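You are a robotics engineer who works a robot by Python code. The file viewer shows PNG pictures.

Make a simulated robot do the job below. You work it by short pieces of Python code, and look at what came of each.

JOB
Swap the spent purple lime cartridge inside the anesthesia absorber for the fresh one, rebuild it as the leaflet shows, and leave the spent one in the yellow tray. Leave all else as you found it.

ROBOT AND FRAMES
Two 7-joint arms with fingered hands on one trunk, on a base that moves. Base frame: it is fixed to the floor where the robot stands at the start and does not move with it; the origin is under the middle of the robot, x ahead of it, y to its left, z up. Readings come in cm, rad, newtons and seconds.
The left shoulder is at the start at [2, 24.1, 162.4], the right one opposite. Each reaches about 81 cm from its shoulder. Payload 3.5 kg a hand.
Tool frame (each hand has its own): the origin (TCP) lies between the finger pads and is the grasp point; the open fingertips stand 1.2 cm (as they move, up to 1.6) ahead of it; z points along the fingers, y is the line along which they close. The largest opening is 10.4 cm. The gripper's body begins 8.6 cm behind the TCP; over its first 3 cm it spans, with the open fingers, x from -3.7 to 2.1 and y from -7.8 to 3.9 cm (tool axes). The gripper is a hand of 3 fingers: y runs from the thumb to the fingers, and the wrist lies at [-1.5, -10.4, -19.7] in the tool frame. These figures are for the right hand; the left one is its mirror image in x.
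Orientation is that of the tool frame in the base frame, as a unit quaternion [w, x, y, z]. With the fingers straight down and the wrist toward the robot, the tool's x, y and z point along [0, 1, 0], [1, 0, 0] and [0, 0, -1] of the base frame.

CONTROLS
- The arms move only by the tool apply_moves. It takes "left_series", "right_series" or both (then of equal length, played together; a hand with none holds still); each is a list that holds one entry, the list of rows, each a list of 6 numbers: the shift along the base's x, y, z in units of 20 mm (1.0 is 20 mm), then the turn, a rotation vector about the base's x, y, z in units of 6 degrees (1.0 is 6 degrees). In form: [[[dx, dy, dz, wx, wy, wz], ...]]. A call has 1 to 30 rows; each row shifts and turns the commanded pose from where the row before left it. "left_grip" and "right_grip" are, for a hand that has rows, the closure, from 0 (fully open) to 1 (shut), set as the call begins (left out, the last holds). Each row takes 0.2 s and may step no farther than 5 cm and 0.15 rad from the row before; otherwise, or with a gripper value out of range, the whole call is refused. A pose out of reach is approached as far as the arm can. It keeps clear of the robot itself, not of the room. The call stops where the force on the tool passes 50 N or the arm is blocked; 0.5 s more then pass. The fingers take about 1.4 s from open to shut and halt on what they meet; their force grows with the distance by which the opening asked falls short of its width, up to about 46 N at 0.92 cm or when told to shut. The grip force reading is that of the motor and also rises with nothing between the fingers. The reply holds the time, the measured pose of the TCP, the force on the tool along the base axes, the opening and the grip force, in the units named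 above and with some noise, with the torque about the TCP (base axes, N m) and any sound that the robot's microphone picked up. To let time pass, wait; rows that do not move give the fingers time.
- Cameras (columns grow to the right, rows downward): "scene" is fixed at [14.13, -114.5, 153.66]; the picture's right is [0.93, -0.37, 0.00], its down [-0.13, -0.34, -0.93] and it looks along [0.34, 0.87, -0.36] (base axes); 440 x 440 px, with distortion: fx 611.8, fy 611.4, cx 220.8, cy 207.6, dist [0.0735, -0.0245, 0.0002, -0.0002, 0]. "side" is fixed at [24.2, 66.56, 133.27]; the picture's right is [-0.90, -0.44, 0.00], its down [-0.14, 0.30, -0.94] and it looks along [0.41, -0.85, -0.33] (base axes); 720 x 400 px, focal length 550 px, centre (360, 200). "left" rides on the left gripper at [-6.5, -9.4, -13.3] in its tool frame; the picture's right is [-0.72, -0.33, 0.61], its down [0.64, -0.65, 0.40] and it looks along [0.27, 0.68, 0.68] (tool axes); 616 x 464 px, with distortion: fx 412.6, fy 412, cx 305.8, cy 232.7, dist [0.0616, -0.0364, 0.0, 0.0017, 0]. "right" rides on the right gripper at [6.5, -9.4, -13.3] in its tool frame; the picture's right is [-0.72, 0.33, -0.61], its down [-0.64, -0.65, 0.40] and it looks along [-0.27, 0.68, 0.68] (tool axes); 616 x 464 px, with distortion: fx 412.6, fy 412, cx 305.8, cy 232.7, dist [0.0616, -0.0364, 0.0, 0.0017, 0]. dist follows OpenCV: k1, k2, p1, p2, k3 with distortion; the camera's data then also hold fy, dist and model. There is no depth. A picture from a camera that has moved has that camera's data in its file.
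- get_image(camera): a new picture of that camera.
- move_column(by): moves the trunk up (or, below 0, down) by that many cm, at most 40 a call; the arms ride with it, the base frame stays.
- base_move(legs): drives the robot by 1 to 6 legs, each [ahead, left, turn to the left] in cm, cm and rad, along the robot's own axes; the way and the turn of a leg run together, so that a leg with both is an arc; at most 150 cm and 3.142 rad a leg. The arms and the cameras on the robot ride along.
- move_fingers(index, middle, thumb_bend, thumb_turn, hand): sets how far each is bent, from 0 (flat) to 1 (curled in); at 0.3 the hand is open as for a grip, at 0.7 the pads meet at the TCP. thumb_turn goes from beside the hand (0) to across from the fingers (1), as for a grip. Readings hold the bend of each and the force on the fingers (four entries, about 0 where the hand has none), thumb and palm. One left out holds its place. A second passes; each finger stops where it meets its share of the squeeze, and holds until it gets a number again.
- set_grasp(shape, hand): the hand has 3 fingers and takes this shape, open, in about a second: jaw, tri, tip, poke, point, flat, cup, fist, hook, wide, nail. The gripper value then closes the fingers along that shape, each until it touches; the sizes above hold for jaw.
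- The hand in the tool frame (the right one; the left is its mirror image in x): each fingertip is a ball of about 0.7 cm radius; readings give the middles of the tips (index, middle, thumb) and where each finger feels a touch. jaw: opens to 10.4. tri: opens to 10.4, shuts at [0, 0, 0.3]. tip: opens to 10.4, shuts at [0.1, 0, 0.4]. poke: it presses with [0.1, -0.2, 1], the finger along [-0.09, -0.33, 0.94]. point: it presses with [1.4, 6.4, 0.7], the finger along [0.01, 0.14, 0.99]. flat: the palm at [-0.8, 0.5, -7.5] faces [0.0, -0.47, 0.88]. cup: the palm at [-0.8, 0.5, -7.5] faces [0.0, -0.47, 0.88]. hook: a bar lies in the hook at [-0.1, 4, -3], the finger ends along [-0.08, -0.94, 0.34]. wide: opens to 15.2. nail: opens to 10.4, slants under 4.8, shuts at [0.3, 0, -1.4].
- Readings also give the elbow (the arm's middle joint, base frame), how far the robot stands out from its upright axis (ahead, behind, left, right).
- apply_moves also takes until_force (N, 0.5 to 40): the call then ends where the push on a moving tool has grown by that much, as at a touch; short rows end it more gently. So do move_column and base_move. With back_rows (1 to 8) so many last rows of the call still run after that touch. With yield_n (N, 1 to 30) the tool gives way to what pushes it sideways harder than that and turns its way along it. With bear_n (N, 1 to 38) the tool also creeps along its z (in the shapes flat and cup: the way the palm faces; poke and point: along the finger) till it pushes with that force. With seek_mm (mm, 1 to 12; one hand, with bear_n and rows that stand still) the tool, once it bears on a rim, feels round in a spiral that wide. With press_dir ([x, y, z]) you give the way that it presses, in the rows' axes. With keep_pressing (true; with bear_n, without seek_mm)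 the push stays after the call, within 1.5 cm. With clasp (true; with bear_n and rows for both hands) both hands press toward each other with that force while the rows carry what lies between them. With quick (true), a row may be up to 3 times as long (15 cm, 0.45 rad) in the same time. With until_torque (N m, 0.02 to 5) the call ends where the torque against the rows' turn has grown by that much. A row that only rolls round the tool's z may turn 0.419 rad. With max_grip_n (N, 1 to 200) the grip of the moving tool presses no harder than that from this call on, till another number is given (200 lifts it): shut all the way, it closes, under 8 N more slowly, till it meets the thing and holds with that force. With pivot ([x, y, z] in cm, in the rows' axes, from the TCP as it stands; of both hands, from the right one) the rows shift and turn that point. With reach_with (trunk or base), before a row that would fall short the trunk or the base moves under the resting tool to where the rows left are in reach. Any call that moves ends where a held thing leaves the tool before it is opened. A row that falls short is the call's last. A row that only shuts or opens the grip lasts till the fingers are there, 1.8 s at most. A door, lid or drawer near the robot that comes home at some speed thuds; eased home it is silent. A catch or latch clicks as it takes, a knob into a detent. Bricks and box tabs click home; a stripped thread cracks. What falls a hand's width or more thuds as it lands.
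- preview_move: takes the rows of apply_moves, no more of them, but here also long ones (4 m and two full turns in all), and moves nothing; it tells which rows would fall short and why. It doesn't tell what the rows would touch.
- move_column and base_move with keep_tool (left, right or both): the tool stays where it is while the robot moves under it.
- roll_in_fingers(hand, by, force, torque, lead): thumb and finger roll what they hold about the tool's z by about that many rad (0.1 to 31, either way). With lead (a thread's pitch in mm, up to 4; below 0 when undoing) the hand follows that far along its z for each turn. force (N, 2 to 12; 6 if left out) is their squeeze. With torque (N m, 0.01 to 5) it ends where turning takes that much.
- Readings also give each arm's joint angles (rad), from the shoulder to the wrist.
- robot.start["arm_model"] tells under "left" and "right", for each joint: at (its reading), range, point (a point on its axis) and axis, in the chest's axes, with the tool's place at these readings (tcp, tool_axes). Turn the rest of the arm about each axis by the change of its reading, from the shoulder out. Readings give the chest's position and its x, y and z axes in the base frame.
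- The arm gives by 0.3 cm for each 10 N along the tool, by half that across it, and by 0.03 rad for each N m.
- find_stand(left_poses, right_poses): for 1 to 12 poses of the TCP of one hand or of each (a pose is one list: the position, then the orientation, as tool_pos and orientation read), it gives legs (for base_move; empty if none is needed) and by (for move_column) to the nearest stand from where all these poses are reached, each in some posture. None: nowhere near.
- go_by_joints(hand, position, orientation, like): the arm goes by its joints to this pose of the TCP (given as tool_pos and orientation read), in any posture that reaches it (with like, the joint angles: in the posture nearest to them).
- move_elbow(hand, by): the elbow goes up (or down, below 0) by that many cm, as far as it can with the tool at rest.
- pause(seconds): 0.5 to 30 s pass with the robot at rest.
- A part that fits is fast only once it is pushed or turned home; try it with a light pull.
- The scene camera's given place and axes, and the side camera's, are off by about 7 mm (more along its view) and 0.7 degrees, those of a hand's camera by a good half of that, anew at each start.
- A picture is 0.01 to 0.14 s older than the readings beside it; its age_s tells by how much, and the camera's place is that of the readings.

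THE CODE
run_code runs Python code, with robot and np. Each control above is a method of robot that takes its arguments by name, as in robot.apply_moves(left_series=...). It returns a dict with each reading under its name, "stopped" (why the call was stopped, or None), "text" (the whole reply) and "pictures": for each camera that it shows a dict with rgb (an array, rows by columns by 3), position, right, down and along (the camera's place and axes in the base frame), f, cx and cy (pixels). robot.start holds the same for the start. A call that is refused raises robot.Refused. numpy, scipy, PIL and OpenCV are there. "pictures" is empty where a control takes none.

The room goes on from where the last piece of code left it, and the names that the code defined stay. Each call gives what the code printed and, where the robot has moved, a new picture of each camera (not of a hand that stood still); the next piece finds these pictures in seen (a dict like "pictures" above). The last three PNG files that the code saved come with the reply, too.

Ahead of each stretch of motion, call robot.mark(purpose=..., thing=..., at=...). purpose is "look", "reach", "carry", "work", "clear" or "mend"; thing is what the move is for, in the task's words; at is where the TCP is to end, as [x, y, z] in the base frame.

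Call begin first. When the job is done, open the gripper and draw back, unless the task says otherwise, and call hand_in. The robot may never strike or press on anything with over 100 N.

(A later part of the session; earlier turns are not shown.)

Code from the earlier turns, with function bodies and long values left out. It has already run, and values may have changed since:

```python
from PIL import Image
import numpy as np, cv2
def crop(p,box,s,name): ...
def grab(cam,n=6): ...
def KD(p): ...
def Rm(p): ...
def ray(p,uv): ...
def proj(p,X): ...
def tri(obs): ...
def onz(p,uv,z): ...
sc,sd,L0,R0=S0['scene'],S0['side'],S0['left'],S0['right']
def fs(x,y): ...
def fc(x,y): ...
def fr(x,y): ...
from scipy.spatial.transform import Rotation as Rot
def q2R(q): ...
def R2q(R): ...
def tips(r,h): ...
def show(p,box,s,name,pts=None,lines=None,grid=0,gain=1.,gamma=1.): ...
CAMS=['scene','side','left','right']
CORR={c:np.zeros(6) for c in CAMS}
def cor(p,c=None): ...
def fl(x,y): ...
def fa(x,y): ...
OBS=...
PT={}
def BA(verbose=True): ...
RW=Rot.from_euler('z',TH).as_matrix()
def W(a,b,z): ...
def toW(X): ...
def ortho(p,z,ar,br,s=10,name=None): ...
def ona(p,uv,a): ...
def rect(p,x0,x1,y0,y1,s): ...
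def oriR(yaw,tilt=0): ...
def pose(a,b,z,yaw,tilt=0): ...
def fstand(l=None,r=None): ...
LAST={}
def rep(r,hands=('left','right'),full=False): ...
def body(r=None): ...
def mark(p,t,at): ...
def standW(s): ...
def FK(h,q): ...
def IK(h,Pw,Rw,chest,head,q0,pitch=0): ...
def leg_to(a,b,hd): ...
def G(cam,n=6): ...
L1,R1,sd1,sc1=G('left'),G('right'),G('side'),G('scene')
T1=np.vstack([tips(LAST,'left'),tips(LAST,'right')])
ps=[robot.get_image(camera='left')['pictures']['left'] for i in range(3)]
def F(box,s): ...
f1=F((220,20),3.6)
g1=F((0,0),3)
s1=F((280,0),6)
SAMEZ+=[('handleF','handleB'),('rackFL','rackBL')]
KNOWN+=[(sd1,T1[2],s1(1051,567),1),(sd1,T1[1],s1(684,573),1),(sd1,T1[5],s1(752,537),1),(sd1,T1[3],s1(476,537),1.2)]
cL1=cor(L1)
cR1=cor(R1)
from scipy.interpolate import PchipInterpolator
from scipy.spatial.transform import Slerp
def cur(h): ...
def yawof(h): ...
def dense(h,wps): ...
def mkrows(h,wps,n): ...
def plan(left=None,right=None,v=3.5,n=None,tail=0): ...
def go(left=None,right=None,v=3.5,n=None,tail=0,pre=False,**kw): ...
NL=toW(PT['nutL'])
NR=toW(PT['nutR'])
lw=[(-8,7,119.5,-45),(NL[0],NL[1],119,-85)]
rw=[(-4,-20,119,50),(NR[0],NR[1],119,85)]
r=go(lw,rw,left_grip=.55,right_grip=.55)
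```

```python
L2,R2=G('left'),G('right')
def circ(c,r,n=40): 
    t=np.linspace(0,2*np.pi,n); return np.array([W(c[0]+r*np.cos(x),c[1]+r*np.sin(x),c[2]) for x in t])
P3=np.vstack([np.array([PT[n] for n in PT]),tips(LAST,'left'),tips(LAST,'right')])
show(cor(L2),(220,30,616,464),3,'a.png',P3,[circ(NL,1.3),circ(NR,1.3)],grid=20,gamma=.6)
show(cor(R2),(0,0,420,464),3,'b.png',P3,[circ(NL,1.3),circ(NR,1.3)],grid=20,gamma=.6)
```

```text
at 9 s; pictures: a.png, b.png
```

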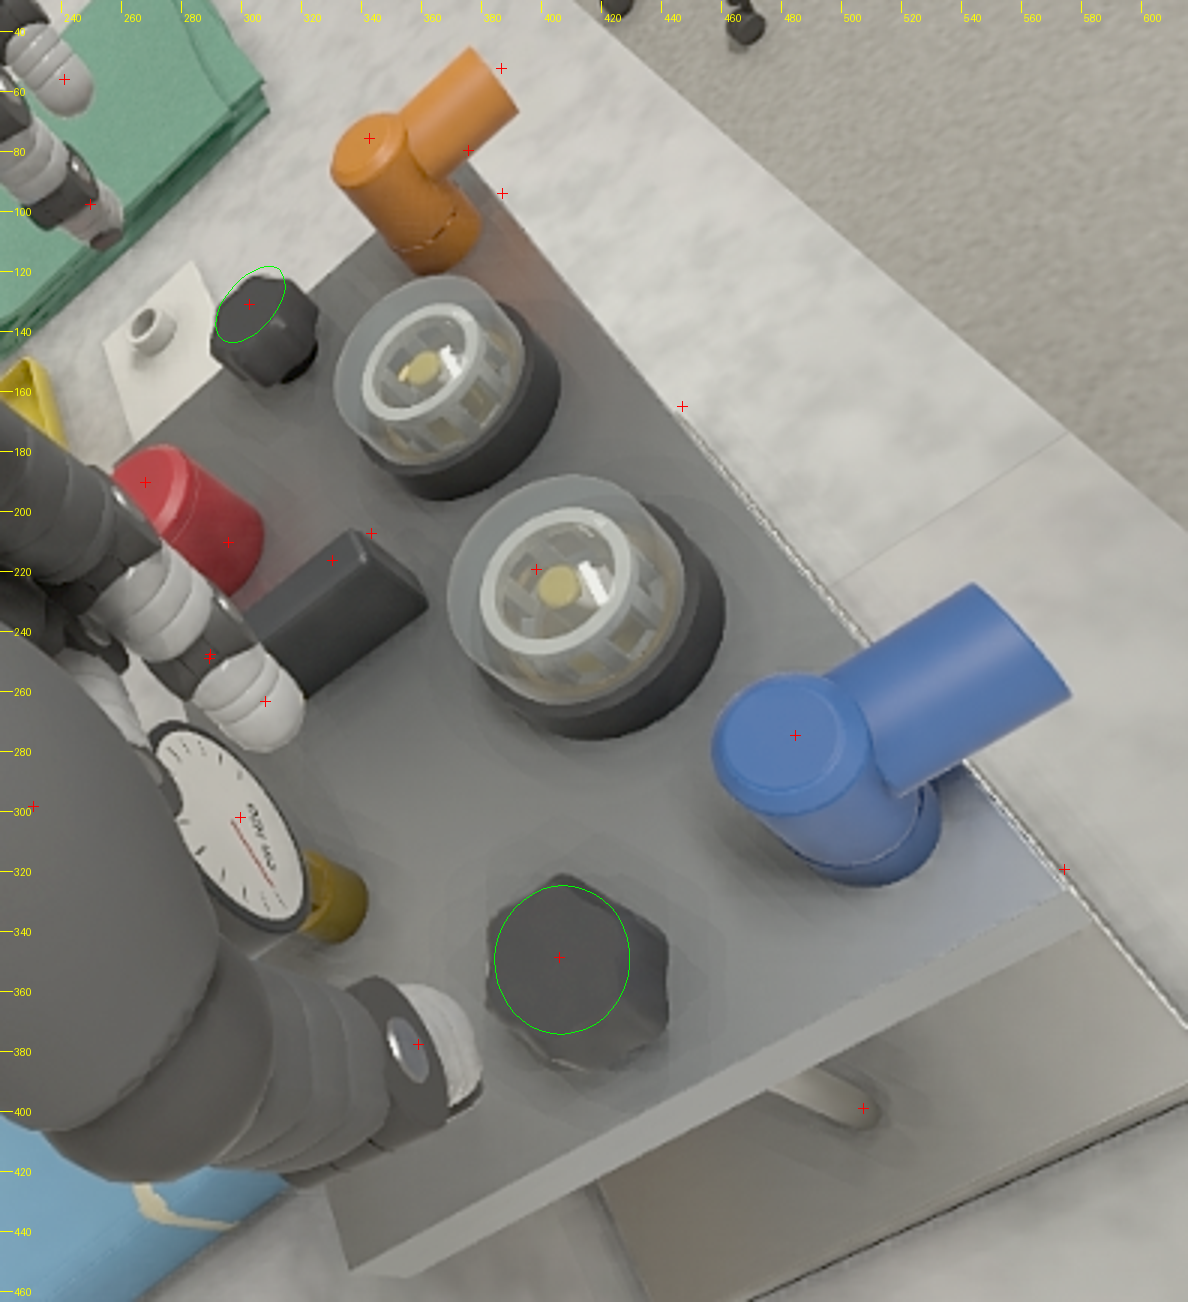

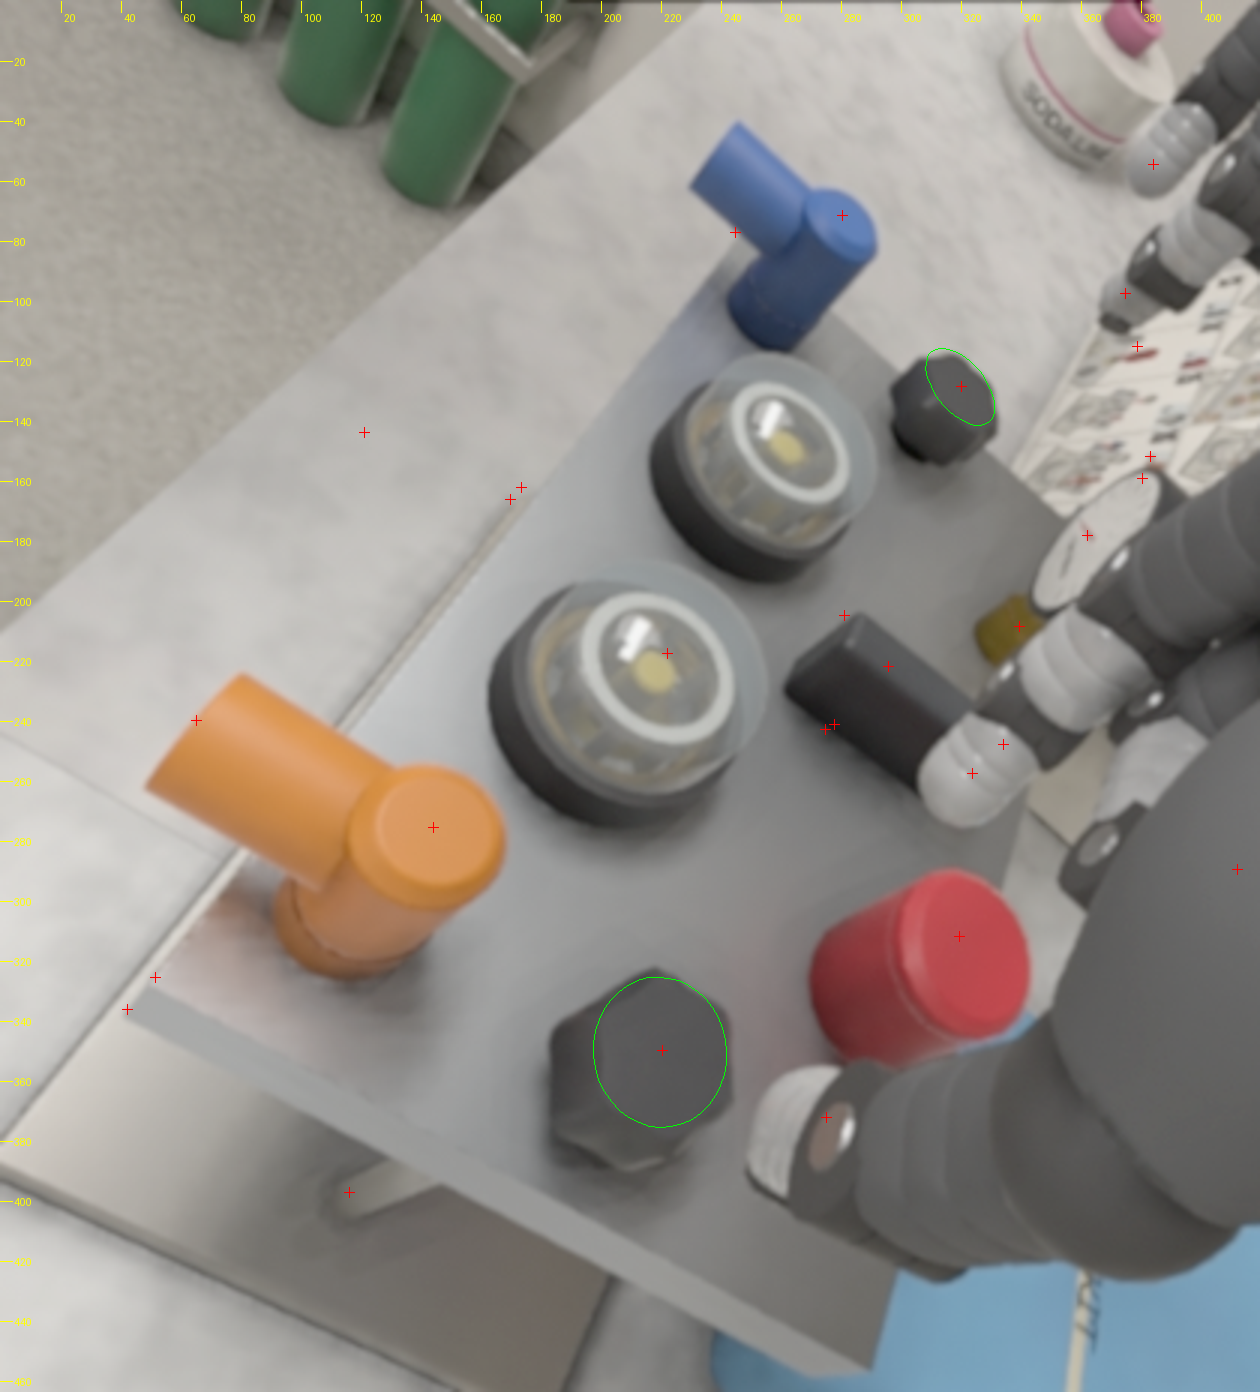

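```python
f2=F((220,30),3); g2=F((0,0),3); L2['sig']=1.2; R2['sig']=1.2
T2L,T2R=tips(LAST,'left'),tips(LAST,'right')
OBS['yelR']=[(L2,f2(423,368)),(R2,g2(655,672)),(L1,f1(386,492))]
OBS['yelL']=[(L2,f2(559,586)),(R2,g2(786,448))]
OBS['nutL']+=[(L2,f2(562,962)),(R2,g2(958,392))]
OBS['nutR']+=[(L2,f2(246,311)),(R2,g2(662,1058))]
OBS['blue']+=[(L2,f2(779,738)),(R2,g2(840,224))]
OBS['orange']+=[(L2,f2(366,145)),(R2,g2(432,826))]
OBS['red']+=[(R2,g2(968,946))]
OBS['hFR']+=[(R2,g2(152,986))]; OBS['hFRb']+=[(R2,g2(123,1016))]
OBS['hFL']+=[(L2,f2(1067,890))]
OBS['hBR']=[(R2,g2(872,1369)),(L1,f1(538,72))]
OBS['hBL']=[(L2,f2(350,1268)),(sd1,F((270,95),10)(66,571))]
OBS['gauge']+=[(L2,f2(232,822)),(R2,g2(1090,535))]
SAMEZ+=[('yelR','yelL'),('hBR','hFR'),('hBL','hFL')]
KNOWN+=[(L2,T2L[0],f2(262,708),1.5),(R2,T2R[0],g2(962,783),1.5),(L2,T2R[0],f2(66,88),1.5),(R2,T2L[0],g2(1153,170),1.5)]
BA(False)
for c in CAMS: print(c,CORR[c][:3],np.degrees(CORR[c][3:]))
for n in ['nutL','nutR','yelL','yelR','red','orange','blue','gauge','hFL','hFR','hBL','hBR','hFRb','handleF','handleB','rodL','rodR','bFLb','bFRt']: print(n,toW(PT[n]),[np.round(proj(cor(p),PT[n])[0]-uv,1).tolist() for p,uv in OBS[n]])
print([np.round(proj(cor(p),Xk)[0]-uv,1).tolist() for p,Xk,uv,s in KNOWN])
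r=rep(robot.move_column(by=-21,keep_tool='both')); body()
```

```text
scene [-0.34 -0.04  0.75] [ 0.58  0.24 -0.66]
side [-0.14 -0.28 -0.39] [ 0.15 -0.04  0.12]
left [-0.35  0.12 -0.22] [-0.02  0.02  0.06]
right [-0.44  0.31  0.48] [0.38 0.05 0.17]
nutL [  0.13  10.61 111.42] [[-0.2, 0.3], [-0.1, 0.4], [-0.8, 0.2], [0.3, -0.7]]
nutR [  0.2  -11.06 111.45] [[0.5, 0.6], [-0.1, 0.2], [-0.8, 0.1], [0.3, -0.4], [0.0, 0.2]]
yelL [ -3.36   3.78 111.37] [[0.1, 0.2], [-0.2, 0.2]]
yelR [ -3.36  -4.17 111.33] [[0.9, -0.1], [-0.3, 0.2], [-1.2, -1.1]]
red [  4.83  -6.23 112.69] [[-0.1, -0.1], [-0.7, 0.3], [-0.5, -0.8], [-1.0, -0.2]]
orange [ -5.43 -10.56 113.19] [[-0.5, 0.2], [0.1, 0.5], [0.4, -0.5], [-0.9, 0.5], [0.6, -1.0], [-0.1, 1.4]]
blue [ -5.37  10.05 113.2 ] [[1.1, 0.3], [-0.3, 0.3], [0.7, -0.3], [1.0, -0.2]]
gauge [  4.24   5.82 113.99] [[-0.1, -0.3], [0.1, -0.4], [0.7, 0.1], [0.3, 0.7]]
hFL [ -7.25  12.66 108.93] [[-0.4, -0.1], [-0.3, 0.9], [-0.1, -0.3]]
hFR [ -7.21 -13.15 108.89] [[0.4, -0.8], [0.1, 0.2], [0.2, 1.1], [-0.5, 0.2], [-0.1, -0.1]]
hBL [  7.68  12.67 108.93] [[0.2, -0.1], [-0.3, -0.1]]
hBR [  7.86 -13.12 108.85] [[-0.3, -0.1], [-0.6, -0.6]]
hFRb [ -7.26 -13.18 106.82] [[-0.2, 0.6], [-0.1, -0.8], [0.2, -0.1], [0.1, 0.0]]
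handleF [ -0.28  -0.16 111.92] [[1.0, 0.2], [-0.1, -0.4], [-0.2, 1.1]]
handleB [  4.83  -0.26 111.91] [[-0.5, 0.3], [-0.2, -0.8]]
rodL [ 0.19 10.63 93.17] [[0.1, -0.7], [-0.6, -0.3], [-0.0, 0.7], [1.4, 1.5], [0.4, -0.1]]
rodR [  0.22 -11.08  93.18] [[-0.1, -0.5], [-0.4, -0.3], [1.4, 0.2]]
bFLb [-7.86 13.24 91.92] [[-0.3, -0.1], [-0.1, -0.5], [-0.2, 0.0], [-0.1, 0.6]]
bFRt [ -7.78 -13.56  92.92] [[0.3, -0.1], [0.1, -0.4], [0.3, 0.0], [-0.3, 0.5]]
[[-0.7, 1.0], [-0.6, 0.5], [-0.2, -0.4], [-0.8, -1.6], [-0.5, -0.6], [0.6, -0.4], [0.7, -0.2], [0.4, 0.1], [0.4, 0.2], [-0.4, 0.0], [-1.0, -0.4], [-0.9, 0.4], [0.6, 0.2], [0.7, 0.0], [0.6, -0.6], [0.5, -0.5], [0.1, -1.2], [3.2, -3.1], [7.4, 38.8], [-8.6, 40.3]]
t 13.0 stopped: None
  left W [  0.1   10.65 118.94] yaw -85.1 z [-0. -0. -1.] F [-0.02 -0.32  0.3 ] M [ 0.01 -0.01  0.01] gap 4.5 grip 0.0 ff [0.0, 0.0, 0.0, 0.0, 0.1, 0.1] q [1.166, 0.616, -1.026, 1.564, 1.613, -1.326, -0.672] elb [-20.08  39.3  132.16]
  right W [ -0.04 -10.84 119.22] yaw 85.1 z [-0. -0. -1.] F [ 0.58 -0.44 -0.4 ] M [0. 0. 0.] gap 4.67 grip 0.1 ff [0.0, 0.0, 0.1, 0.0, 0.0, 0.0] q [1.182, 0.595, -1.042, 1.557, 1.613, -1.326, -0.658] elb [-19.68 -39.49 132.34]
chest [-46.44  -0.3  141.54] [[0.9336, 0.3576, -0.0199], [-0.3577, 0.9338, 0.0], [0.0186, 0.0071, 0.9998]] out [53.2, 24.0, 47.2, 46.6] travel [-50.8, 24.6] base [-46.94  -0.25   0.  ] -0.2864788975654119
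at 13 s; pictures: scene, side
```

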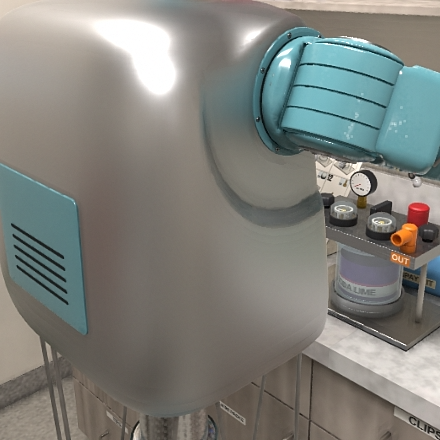

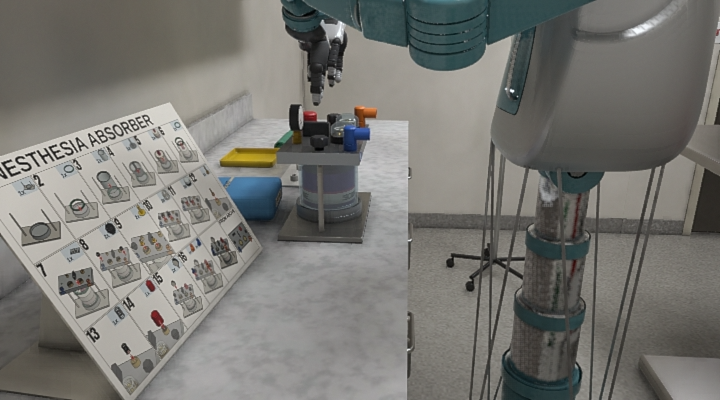

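```python
KNOWN[-2:]=[(L2,T2R[2],f2(66,88),1.5),(R2,T2L[2],g2(1153,170),1.5)]
BA(False)
for c in CAMS: print(c,CORR[c][:3],np.degrees(CORR[c][3:]))
for n in ['nutL','nutR','yelL','yelR','hFL','hFR','hBL','hBR','hFRb','handleF','handleB','rodL','rodR','bFLb','bFRt']: print(n,toW(PT[n]))
print([np.round(proj(cor(p),Xk)[0]-uv,1).tolist() for p,Xk,uv,s in KNOWN])
NL=toW(PT['nutL']); NR=toW(PT['nutR'])
a=ortho(cor(L2),NL[2],(-3,3),(7.6,13.6),100); b=ortho(cor(R2),NR[2],(-3,3),(-14,-8),100)
im=Image.new('RGB',(1200,600)); im.paste(a,(0,0)); im.paste(b,(600,0)); im=im.point(lambda v:int(255*(v/255)**.6)); im.save('a.png')
```

```text
scene [-0.35  0.08  0.71] [ 0.48  0.24 -0.57]
side [-0.11 -0.34 -0.36] [ 0.14 -0.02 -0.03]
left [-0.35  0.09 -0.36] [-0.05  0.12  0.04]
right [-0.41  0.28  0.37] [0.37 0.   0.12]
nutL [  0.12  10.63 111.53]
nutR [  0.18 -11.08 111.56]
yelL [ -3.38   3.79 111.47]
yelR [ -3.38  -4.18 111.44]
hFL [ -7.27  12.69 109.05]
hFR [ -7.24 -13.17 109.01]
hBL [  7.65  12.71 109.06]
hBR [  7.83 -13.15 108.98]
hFRb [ -7.29 -13.2  106.95]
handleF [ -0.3   -0.17 112.05]
handleB [  4.84  -0.27 112.04]
rodL [ 0.19 10.64 93.32]
rodR [  0.2  -11.09  93.32]
bFLb [-7.84 13.24 92.04]
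bFRt [ -7.77 -13.57  93.04]
[[0.2, 1.9], [0.4, 1.3], [-1.3, 0.5], [-1.9, -0.9], [-0.4, -0.6], [0.6, -0.2], [0.8, -0.3], [0.4, 0.2], [0.6, 0.3], [-0.4, 0.1], [-1.0, -0.2], [-0.9, 0.6], [0.4, 0.5], [0.5, 0.4], [0.5, -0.3], [0.4, -0.1], [0.9, -0.5], [2.2, -2.4], [-0.4, -1.8], [-0.6, -1.6]]
at 13 s; pictures: a.png
```

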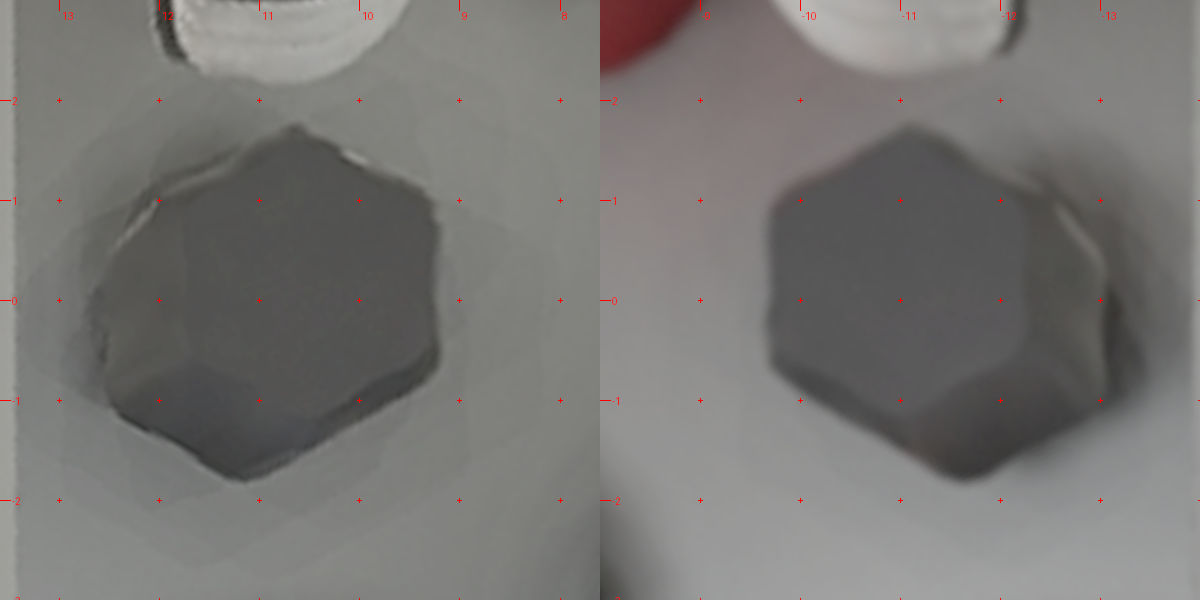

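```python
NL=np.array([0.18,10.62,111.55]); NR=np.array([0.2,-11.06,111.55]); C0=(NL+NR)[:2]/2
mark('reach','the two black nuts on the absorber head',W(NR[0],NR[1],111.0))
r=go([(NL[0],NL[1],111.0,-88)],[(NR[0],NR[1],111.0,88)],v=1.6)
```

```text
t 14.9 stopped: None
  left W [  0.05  10.71 110.91] yaw -87.8 z [ 0.  0. -1.] F [-0.01  0.54  0.  ] M [-0.02  0.03  0.  ] gap 4.5 grip 0.0 ff [0.0, 0.0, 0.1, 0.1, 0.0, 0.0] q [1.035, 0.583, -1.061, 1.468, 1.564, -1.237, -0.843] elb [-20.95  37.86 128.72]
  right W [  0.21 -11.07 110.8 ] yaw 87.6 z [ 0.  0. -1.] F [-0.15  0.17 -0.3 ] M [-0.01 -0.02 -0.01] gap 4.67 grip 0.0 ff [0.0, 0.1, 0.1, 0.1, 0.0, 0.0] q [1.042, 0.565, -1.07, 1.45, 1.567, -1.229, -0.848] elb [-20.86 -38.55 128.82]
  KEYS {"left joints allow a turn about the tool's z of": [2.094, -3.491], "right joints allow a turn about the tool's z of": [3.665, -2.094]}
at 15 s; pictures: scene, right, left, side
```

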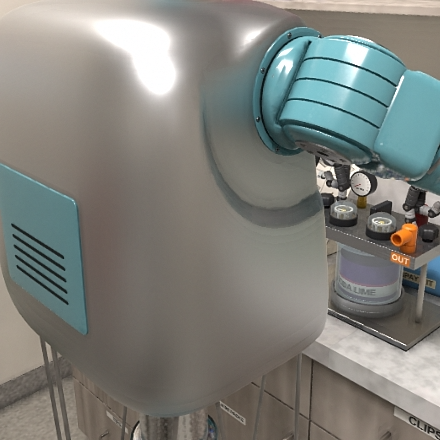

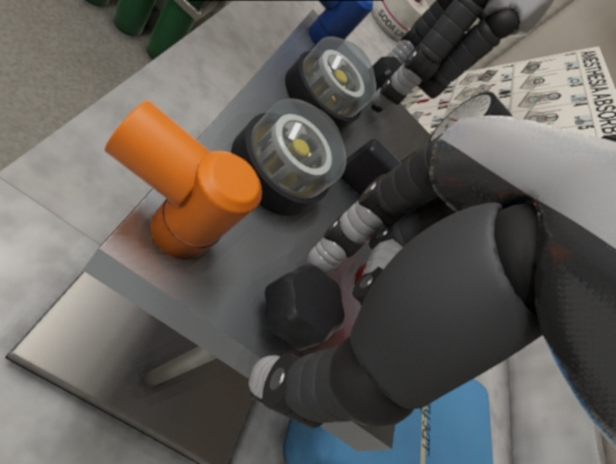

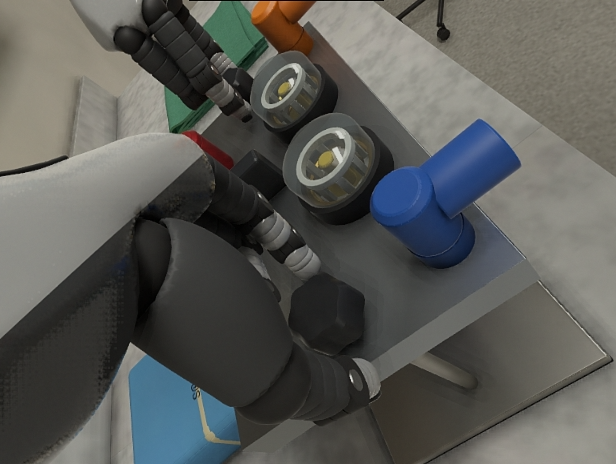

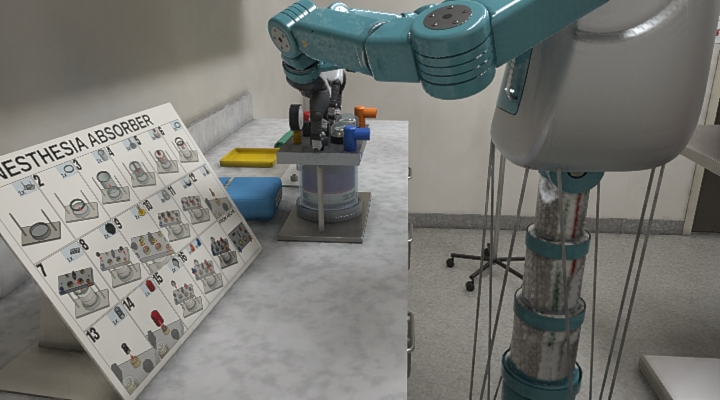

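```python
L3,R3,sd3=G('left'),G('right'),G('side')
mark('work','unscrew the right black nut',W(NR[0],NR[1],111.4))
r=robot.roll_in_fingers(hand='right',by=-6.3,force=8,lead=-1.5); rep(r,full=True)
```

```text
clock: 52.8
left_tool_pos: [73.56, -17.59, 110.93]
left_orientation: [-0.001, 0.979, 0.203, 0.0]
left_force: [-0.1, 0.6, -0.1]
left_moment: [0.0, 0.03, 0.03]
left_finger_gap: 4.5
left_grip_force: 0.1
left_shape: tip
left_bend: [0.52, 0.93, 0.53, 1.0]
left_finger forces: [0.0, 0.0, 0.1, 0.1, 0.0, 0.1]
left_fingertips: [[0.0, 2.99, 0.4], [0.96, -0.43, -4.66], [0.04, -3.09, 0.27]]
left_joint angles: [1.031, 0.581, -1.061, 1.464, 1.562, -1.234, -0.846]
left_elbow: [44.07, 0.27, 128.93]
right_tool_pos: [81.5, -37.69, 111.05]
right_orientation: [-0.002, -0.138, 0.99, -0.001]
right_force: [-0.3, 0.6, 0.3]
right_moment: [0.02, -0.02, 0.0]
right_finger_gap: 2.64
right_grip_force: 8.4
right_shape: tip
right_bend: [0.59, 1.0, 0.61, 1.0]
right_finger forces: [8.1, 0.0, 0.1, 0.1, 8.4, 0.1]
right_fingertips: [[0.09, 2.11, 0.34], [-0.89, -0.14, -5.9], [-0.03, -1.99, 0.28]]
right_touch: [[0.0, 1.61, 0.41], -, [0.11, -1.54, 0.27]]
right_joint angles: [1.11, 0.602, -1.196, 1.478, 1.611, -1.133, -0.778]
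right_elbow: [72.33, -71.7, 130.81]
trunk travel left (down, up): [-51.3, 24.2]
robot x, y, heading: [33.71, -44.8, 0.365]
stands out: [53.5, 24.0, 46.2, 46.4]
chest position: [34.12, -44.78, 141.85]
chest axes: [[0.9337, 0.3577, -0.0195], [-0.3577, 0.9338, 0.0], [0.0182, 0.0069, 0.9998]]
heard: pop
fingers rolled: -2.094
strokes: 6
stopped: it has come off its thread and is still held
at 53 s; pictures: scene, right, side
```

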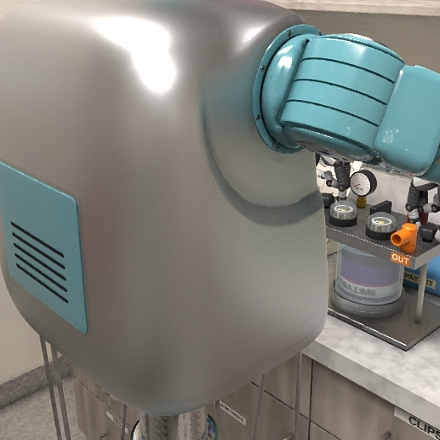

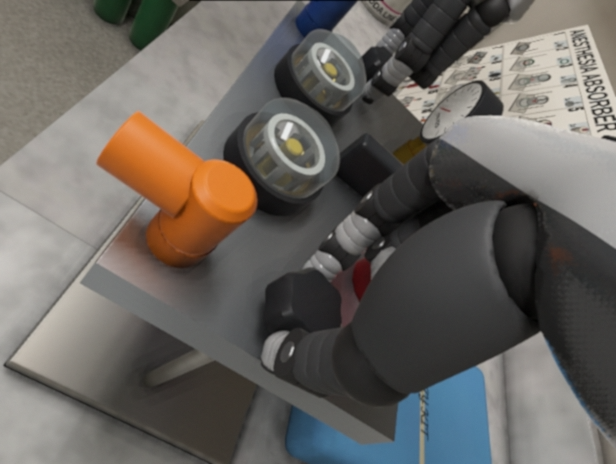

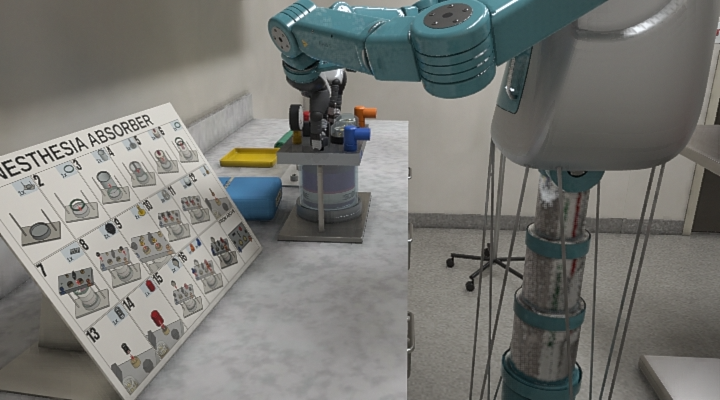

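```python
rep(r,['right']); R4=G('right'); NUTR_OFF=dict(LAST)
mark('work','unscrew the left black nut',W(NL[0],NL[1],111.2))
r=robot.roll_in_fingers(hand='left',by=-6.3,force=8,lead=-1.5); rep(r); print(r['text'][-200:])
```

```text
t 52.8 stopped: it has come off its thread and is still held
  right W [  0.19 -10.91 111.05] yaw 84.7 z [-0. -0. -1.] F [-0.06  0.67  0.3 ] M [ 0.01 -0.03  0.  ] gap 2.64 grip 8.4 ff [8.1, 0.0, 0.1, 0.1, 8.4, 0.1] q [1.11, 0.602, -1.196, 1.478, 1.611, -1.133, -0.778] elb [-20.66 -39.3  130.81]
  KEYS {'right_touch': [[0.0, 1.61, 0.41], None, [0.11, -1.54, 0.27]], 'heard': 'pop', 'fingers rolled': -2.094, 'strokes': 6}
t 91.4 stopped: None
  left W [  0.12  10.56 111.24] yaw -87.4 z [-0.   -0.01 -1.  ] F [-0.21  0.83 -0.3 ] M [-0.03  0.03 -0.02] gap 3.75 grip 0.0 ff [0.0, 0.0, 0.0, 0.1, 0.1, 0.1] q [0.93, 0.522, -0.88, 1.466, 1.452, -1.347, -0.848] elb [-21.61  36.78 126.42]
  right W [ -0.12 -11.43 110.87] yaw 84.5 z [-0.01 -0.   -1.  ] F [-3.53 -1.63  0.1 ] M [0.   0.01 0.  ] gap 2.63 grip 45.7 ff [36.5, 0.1, 0.0, 0.0, 38.8, 0.0] q [1.107, 0.611, -1.196, 1.482, 1.613, -1.136, -0.78] elb [-20.87 -39.6  130.36]
  KEYS {'left_mean force': [0.13, -0.23, -0.24], 'right_mean force': [-0.93, -2.39, -0.15], 'right_touch': [[-0.11, 2.09, 0.25], None, [-0.11, -0.96, 0.24]], 'fingers rolled': -6.301, 'strokes': 4}
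ands out: [53.4, 24.0, 44.9, 46.7]
chest position: [34.09, -44.82, 141.85]
chest axes: [[0.9337, 0.3576, -0.0192], [-0.3577, 0.9338, 0.0003], [0.018, 0.0066, 0.9998]]
fingers rolled: -6.301
strokes: 4
at 91 s; pictures: scene, right, left, side
```

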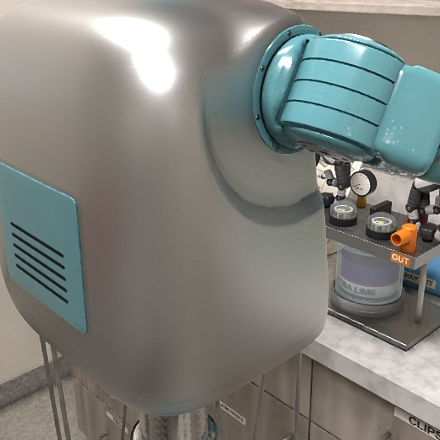

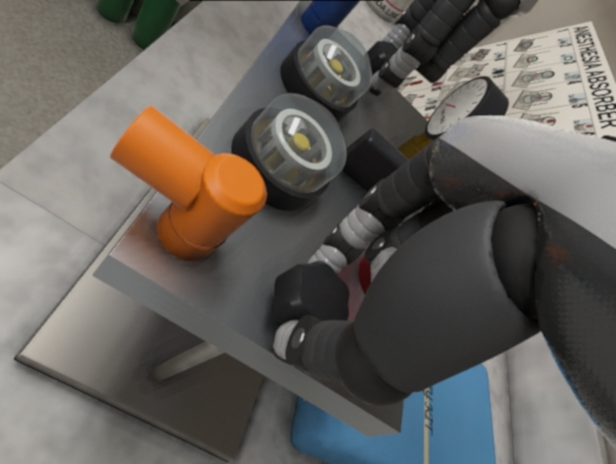

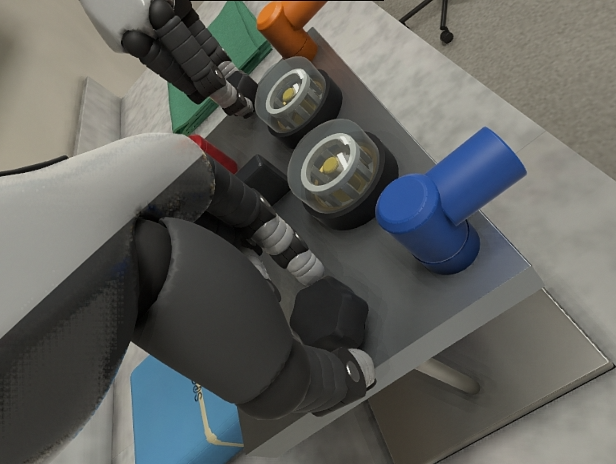

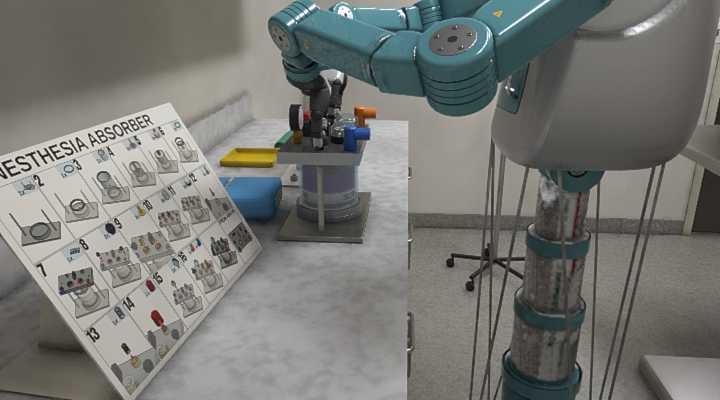

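```python
L5,R5,sd5=G('left'),G('right'),G('side')
def multi(ims,name,cols=None):
    cols=cols or len(ims); w=max(i.width for i in ims); h=max(i.height for i in ims); rows=(len(ims)+cols-1)//cols
    im=Image.new('RGB',(w*cols,h*rows))
    for k,i in enumerate(ims): im.paste(i,((k%cols)*w,(k//cols)*h))
    im.save(name)
P3=np.array([PT[n] for n in PT])
multi([show(p,(275,95,385,175),6,None,gamma=.6,grid=10) for p in (sd1,sd3,sd5)],'a.png',2)
multi([show(cor(p),(250,90,550,400),2.2,None,P3,[circ(NL,1.4)],gamma=.55) for p in (L3,L5)],'b.png')
multi([show(cor(p),(80,90,400,400),2.,None,P3,[circ(NR,1.4)],gamma=.55) for p in (R3,R4,R5)],'c.png',2)
```

```text
at 91 s; pictures: a.png, b.png, c.png
```

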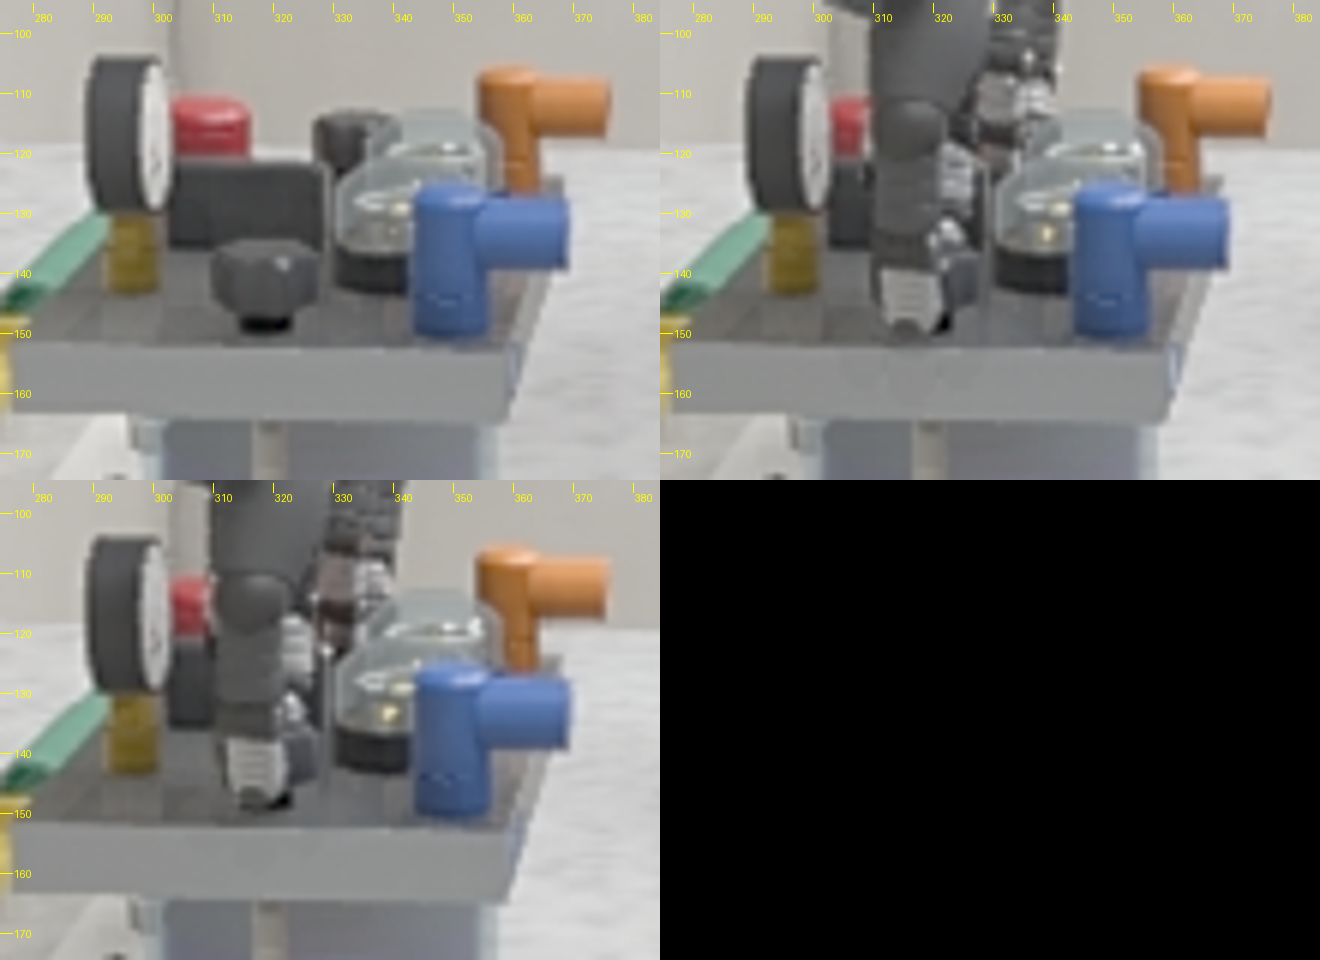

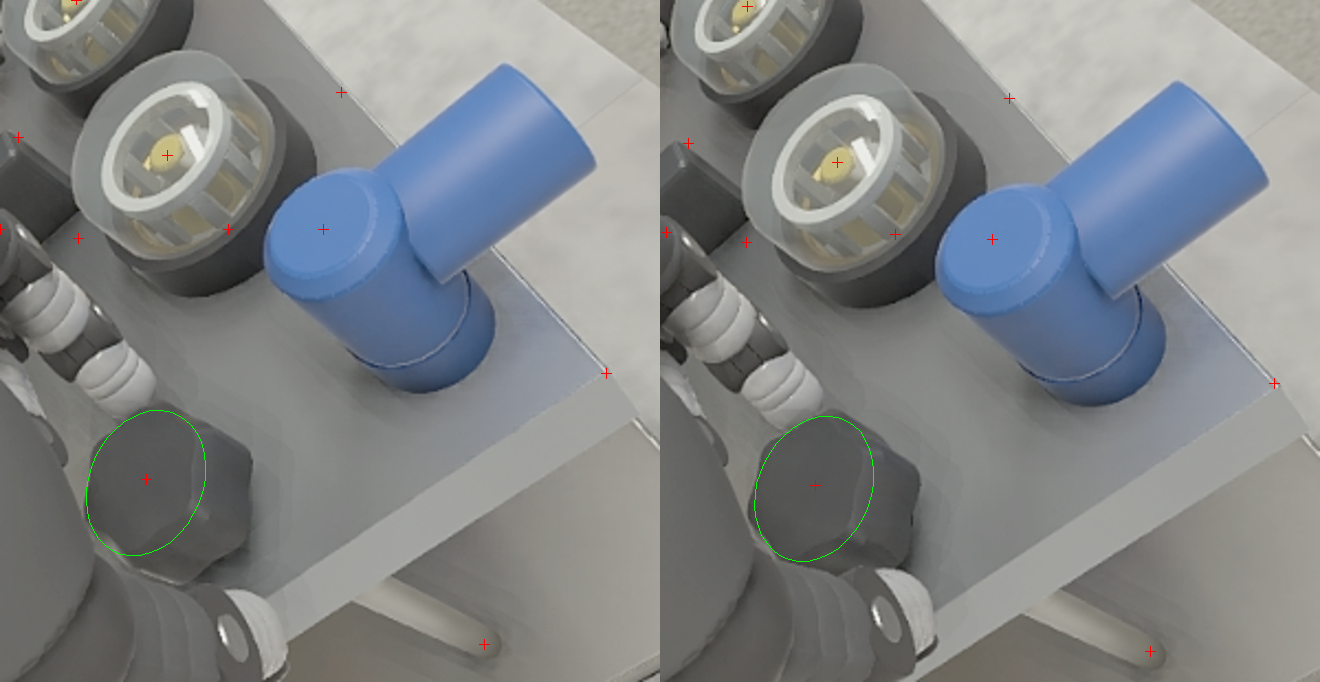

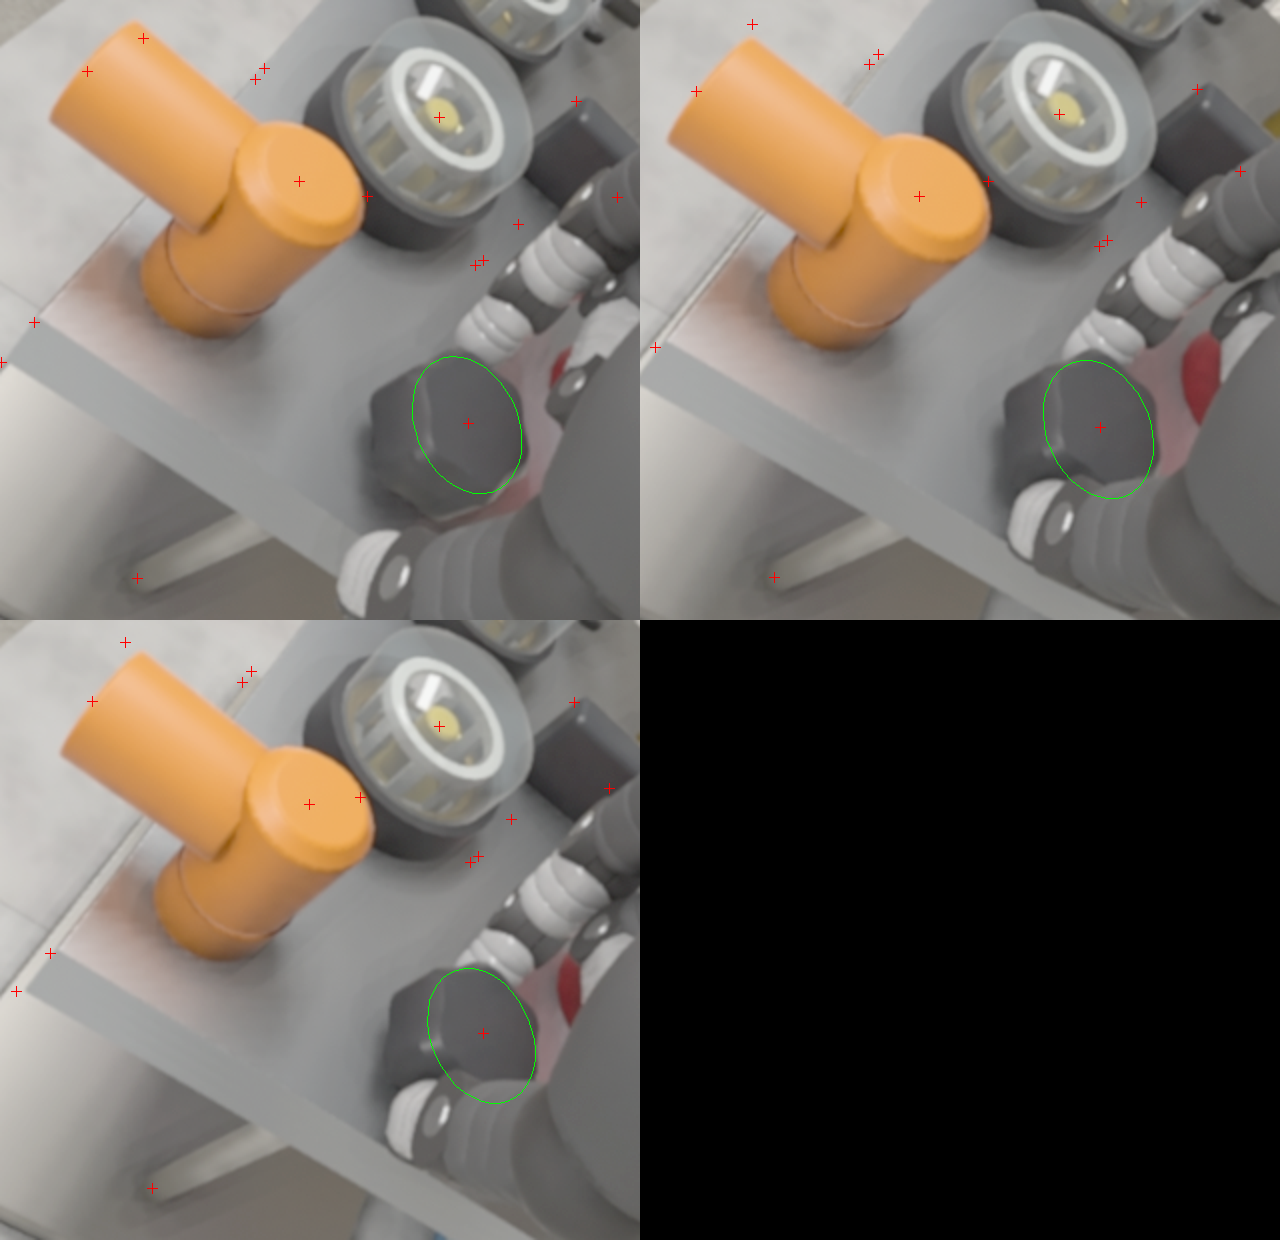

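```python
p,_=cur('right')
mark('carry','the right black nut',W(p[0],p[1],114))
r=go(None,[(p[0]+.1,p[1],114)],n=6,until_force=6,max_grip_n=15); print(r['right_fingertips'])
```

```text
t 92.5 stopped: stopped in row 3 (right hand): the force on the tool changed by as much as was asked; the commanded pose now lies on the row's line, as far along as the tool got
  right W [  0.04 -11.1  110.76] yaw 84.8 z [-0. -0. -1.] F [-2.03  3.9  -0.6 ] M [0.07 0.01 0.04] gap 2.66 grip 19.3 ff [20.5, 0.1, 0.0, 0.0, 16.9, 0.1] q [1.107, 0.606, -1.192, 1.48, 1.611, -1.136, -0.78] elb [-21.15 -39.25 130.65]
  KEYS {'right_touch': [[0.24, 1.71, 0.34], None, [-0.23, -1.42, 0.17]], "right joints allow a turn about the tool's z of": [3.491, -2.094], 'stopped in row 3 (right hand)': "the force on the tool changed by as much as was asked; the commanded pose now lies on the row's line, as far along as the tool got"}
[[0.33, 2.11, 0.36], [-0.89, -0.14, -5.9], [-0.36, -1.82, 0.22]]
at 93 s; pictures: scene, right, side
```

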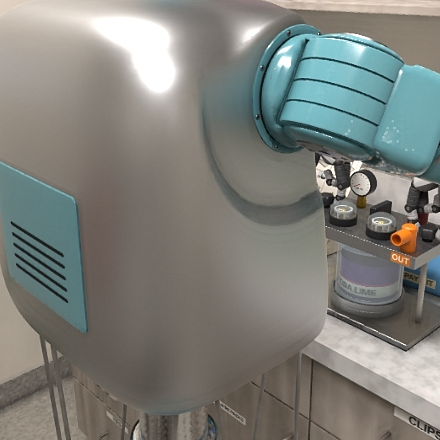

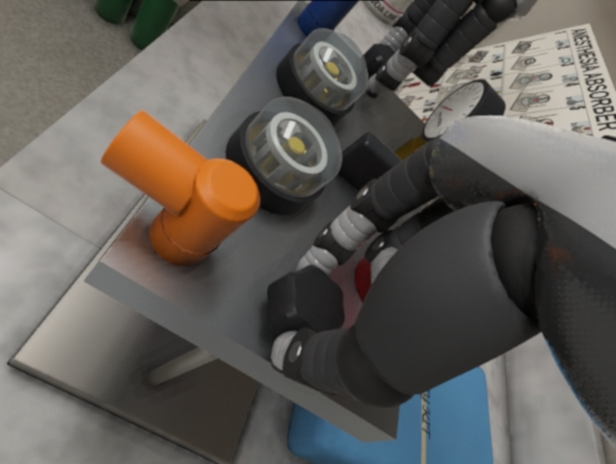

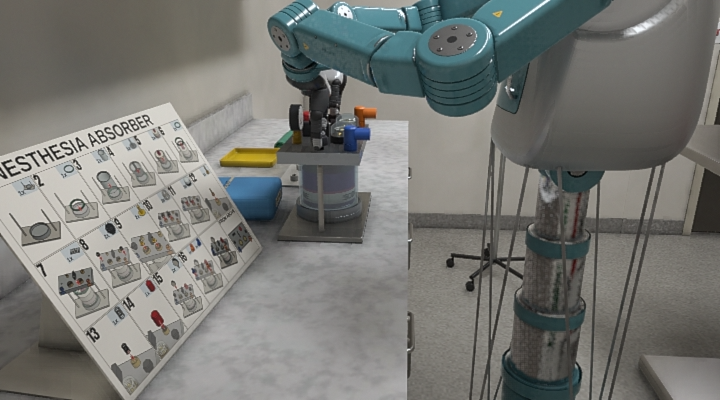

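```python
p,_=cur('right')
r=go(None,[(p[0]-.03,p[1]+.1,113.5)],n=6,until_force=9); print(r['right_fingertips'])
```

```text
t 93.8 stopped: stopped in row 3 (right hand): the force on the tool changed by as much as was asked; the commanded pose now lies on the row's line, as far along as the tool got
  right W [  0.06 -11.08 111.11] yaw 84.8 z [-0.   -0.01 -1.  ] F [ 0.1   2.75 -0.1 ] M [ 0.01 -0.01  0.  ] gap 2.56 grip 15.2 ff [15.9, 0.0, 0.0, 0.0, 13.1, 0.1] q [1.108, 0.604, -1.187, 1.484, 1.607, -1.143, -0.773] elb [-20.74 -39.58 130.73]
  KEYS {'right_touch': [[0.04, 1.7, 0.41], None, [0.04, -1.43, 0.33]], "right joints allow a turn about the tool's z of": [3.491, -2.094], 'stopped in row 3 (right hand)': "the force on the tool changed by as much as was asked; the commanded pose now lies on the row's line, as far along as the tool got"}
[[0.05, 2.16, 0.41], [-0.89, -0.14, -5.9], [-0.03, -1.87, 0.29]]
at 94 s; pictures: scene, side
```

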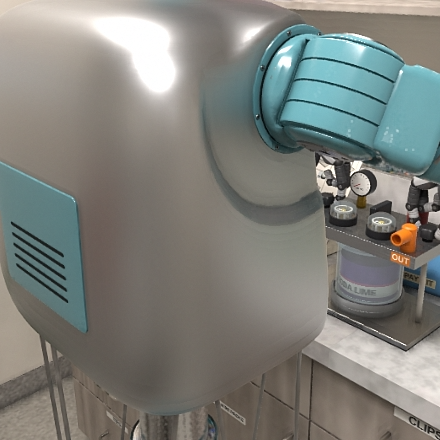

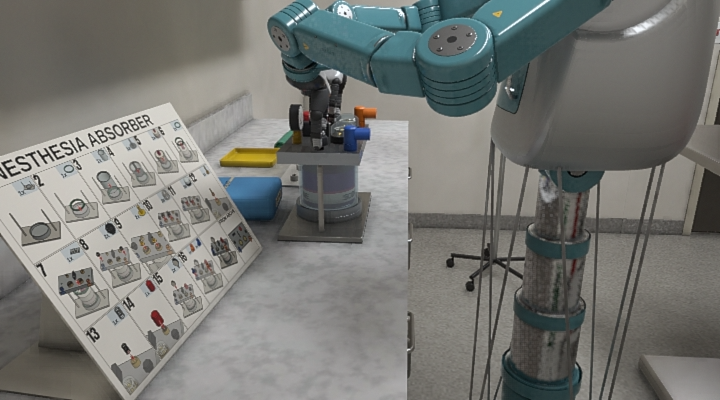

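```python
L6,R6,sd6,sc6=G('left'),G('right'),G('side',10),G('scene',10)
multi([show(p,(385,190,440,260),11,None,gamma=.55,grid=10) for p in (sc1,sc6)],'a.png')
multi([show(p,(280,280-180,385,250),6,None,gamma=.6,grid=10) for p in (sd1,sd6)],'b.png')
multi([show(cor(p),(150,0,350,170),3.3,None,P3,[circ(NR,1.4)],gamma=.55) for p in (L3,L6)]+[show(cor(p),(200,220,400,390),3.3,None,P3,[circ(NR,1.4)],gamma=.55) for p in (R3,R6)],'c.png',2)
```

```text
at 94 s; pictures: a.png, b.png, c.png
```

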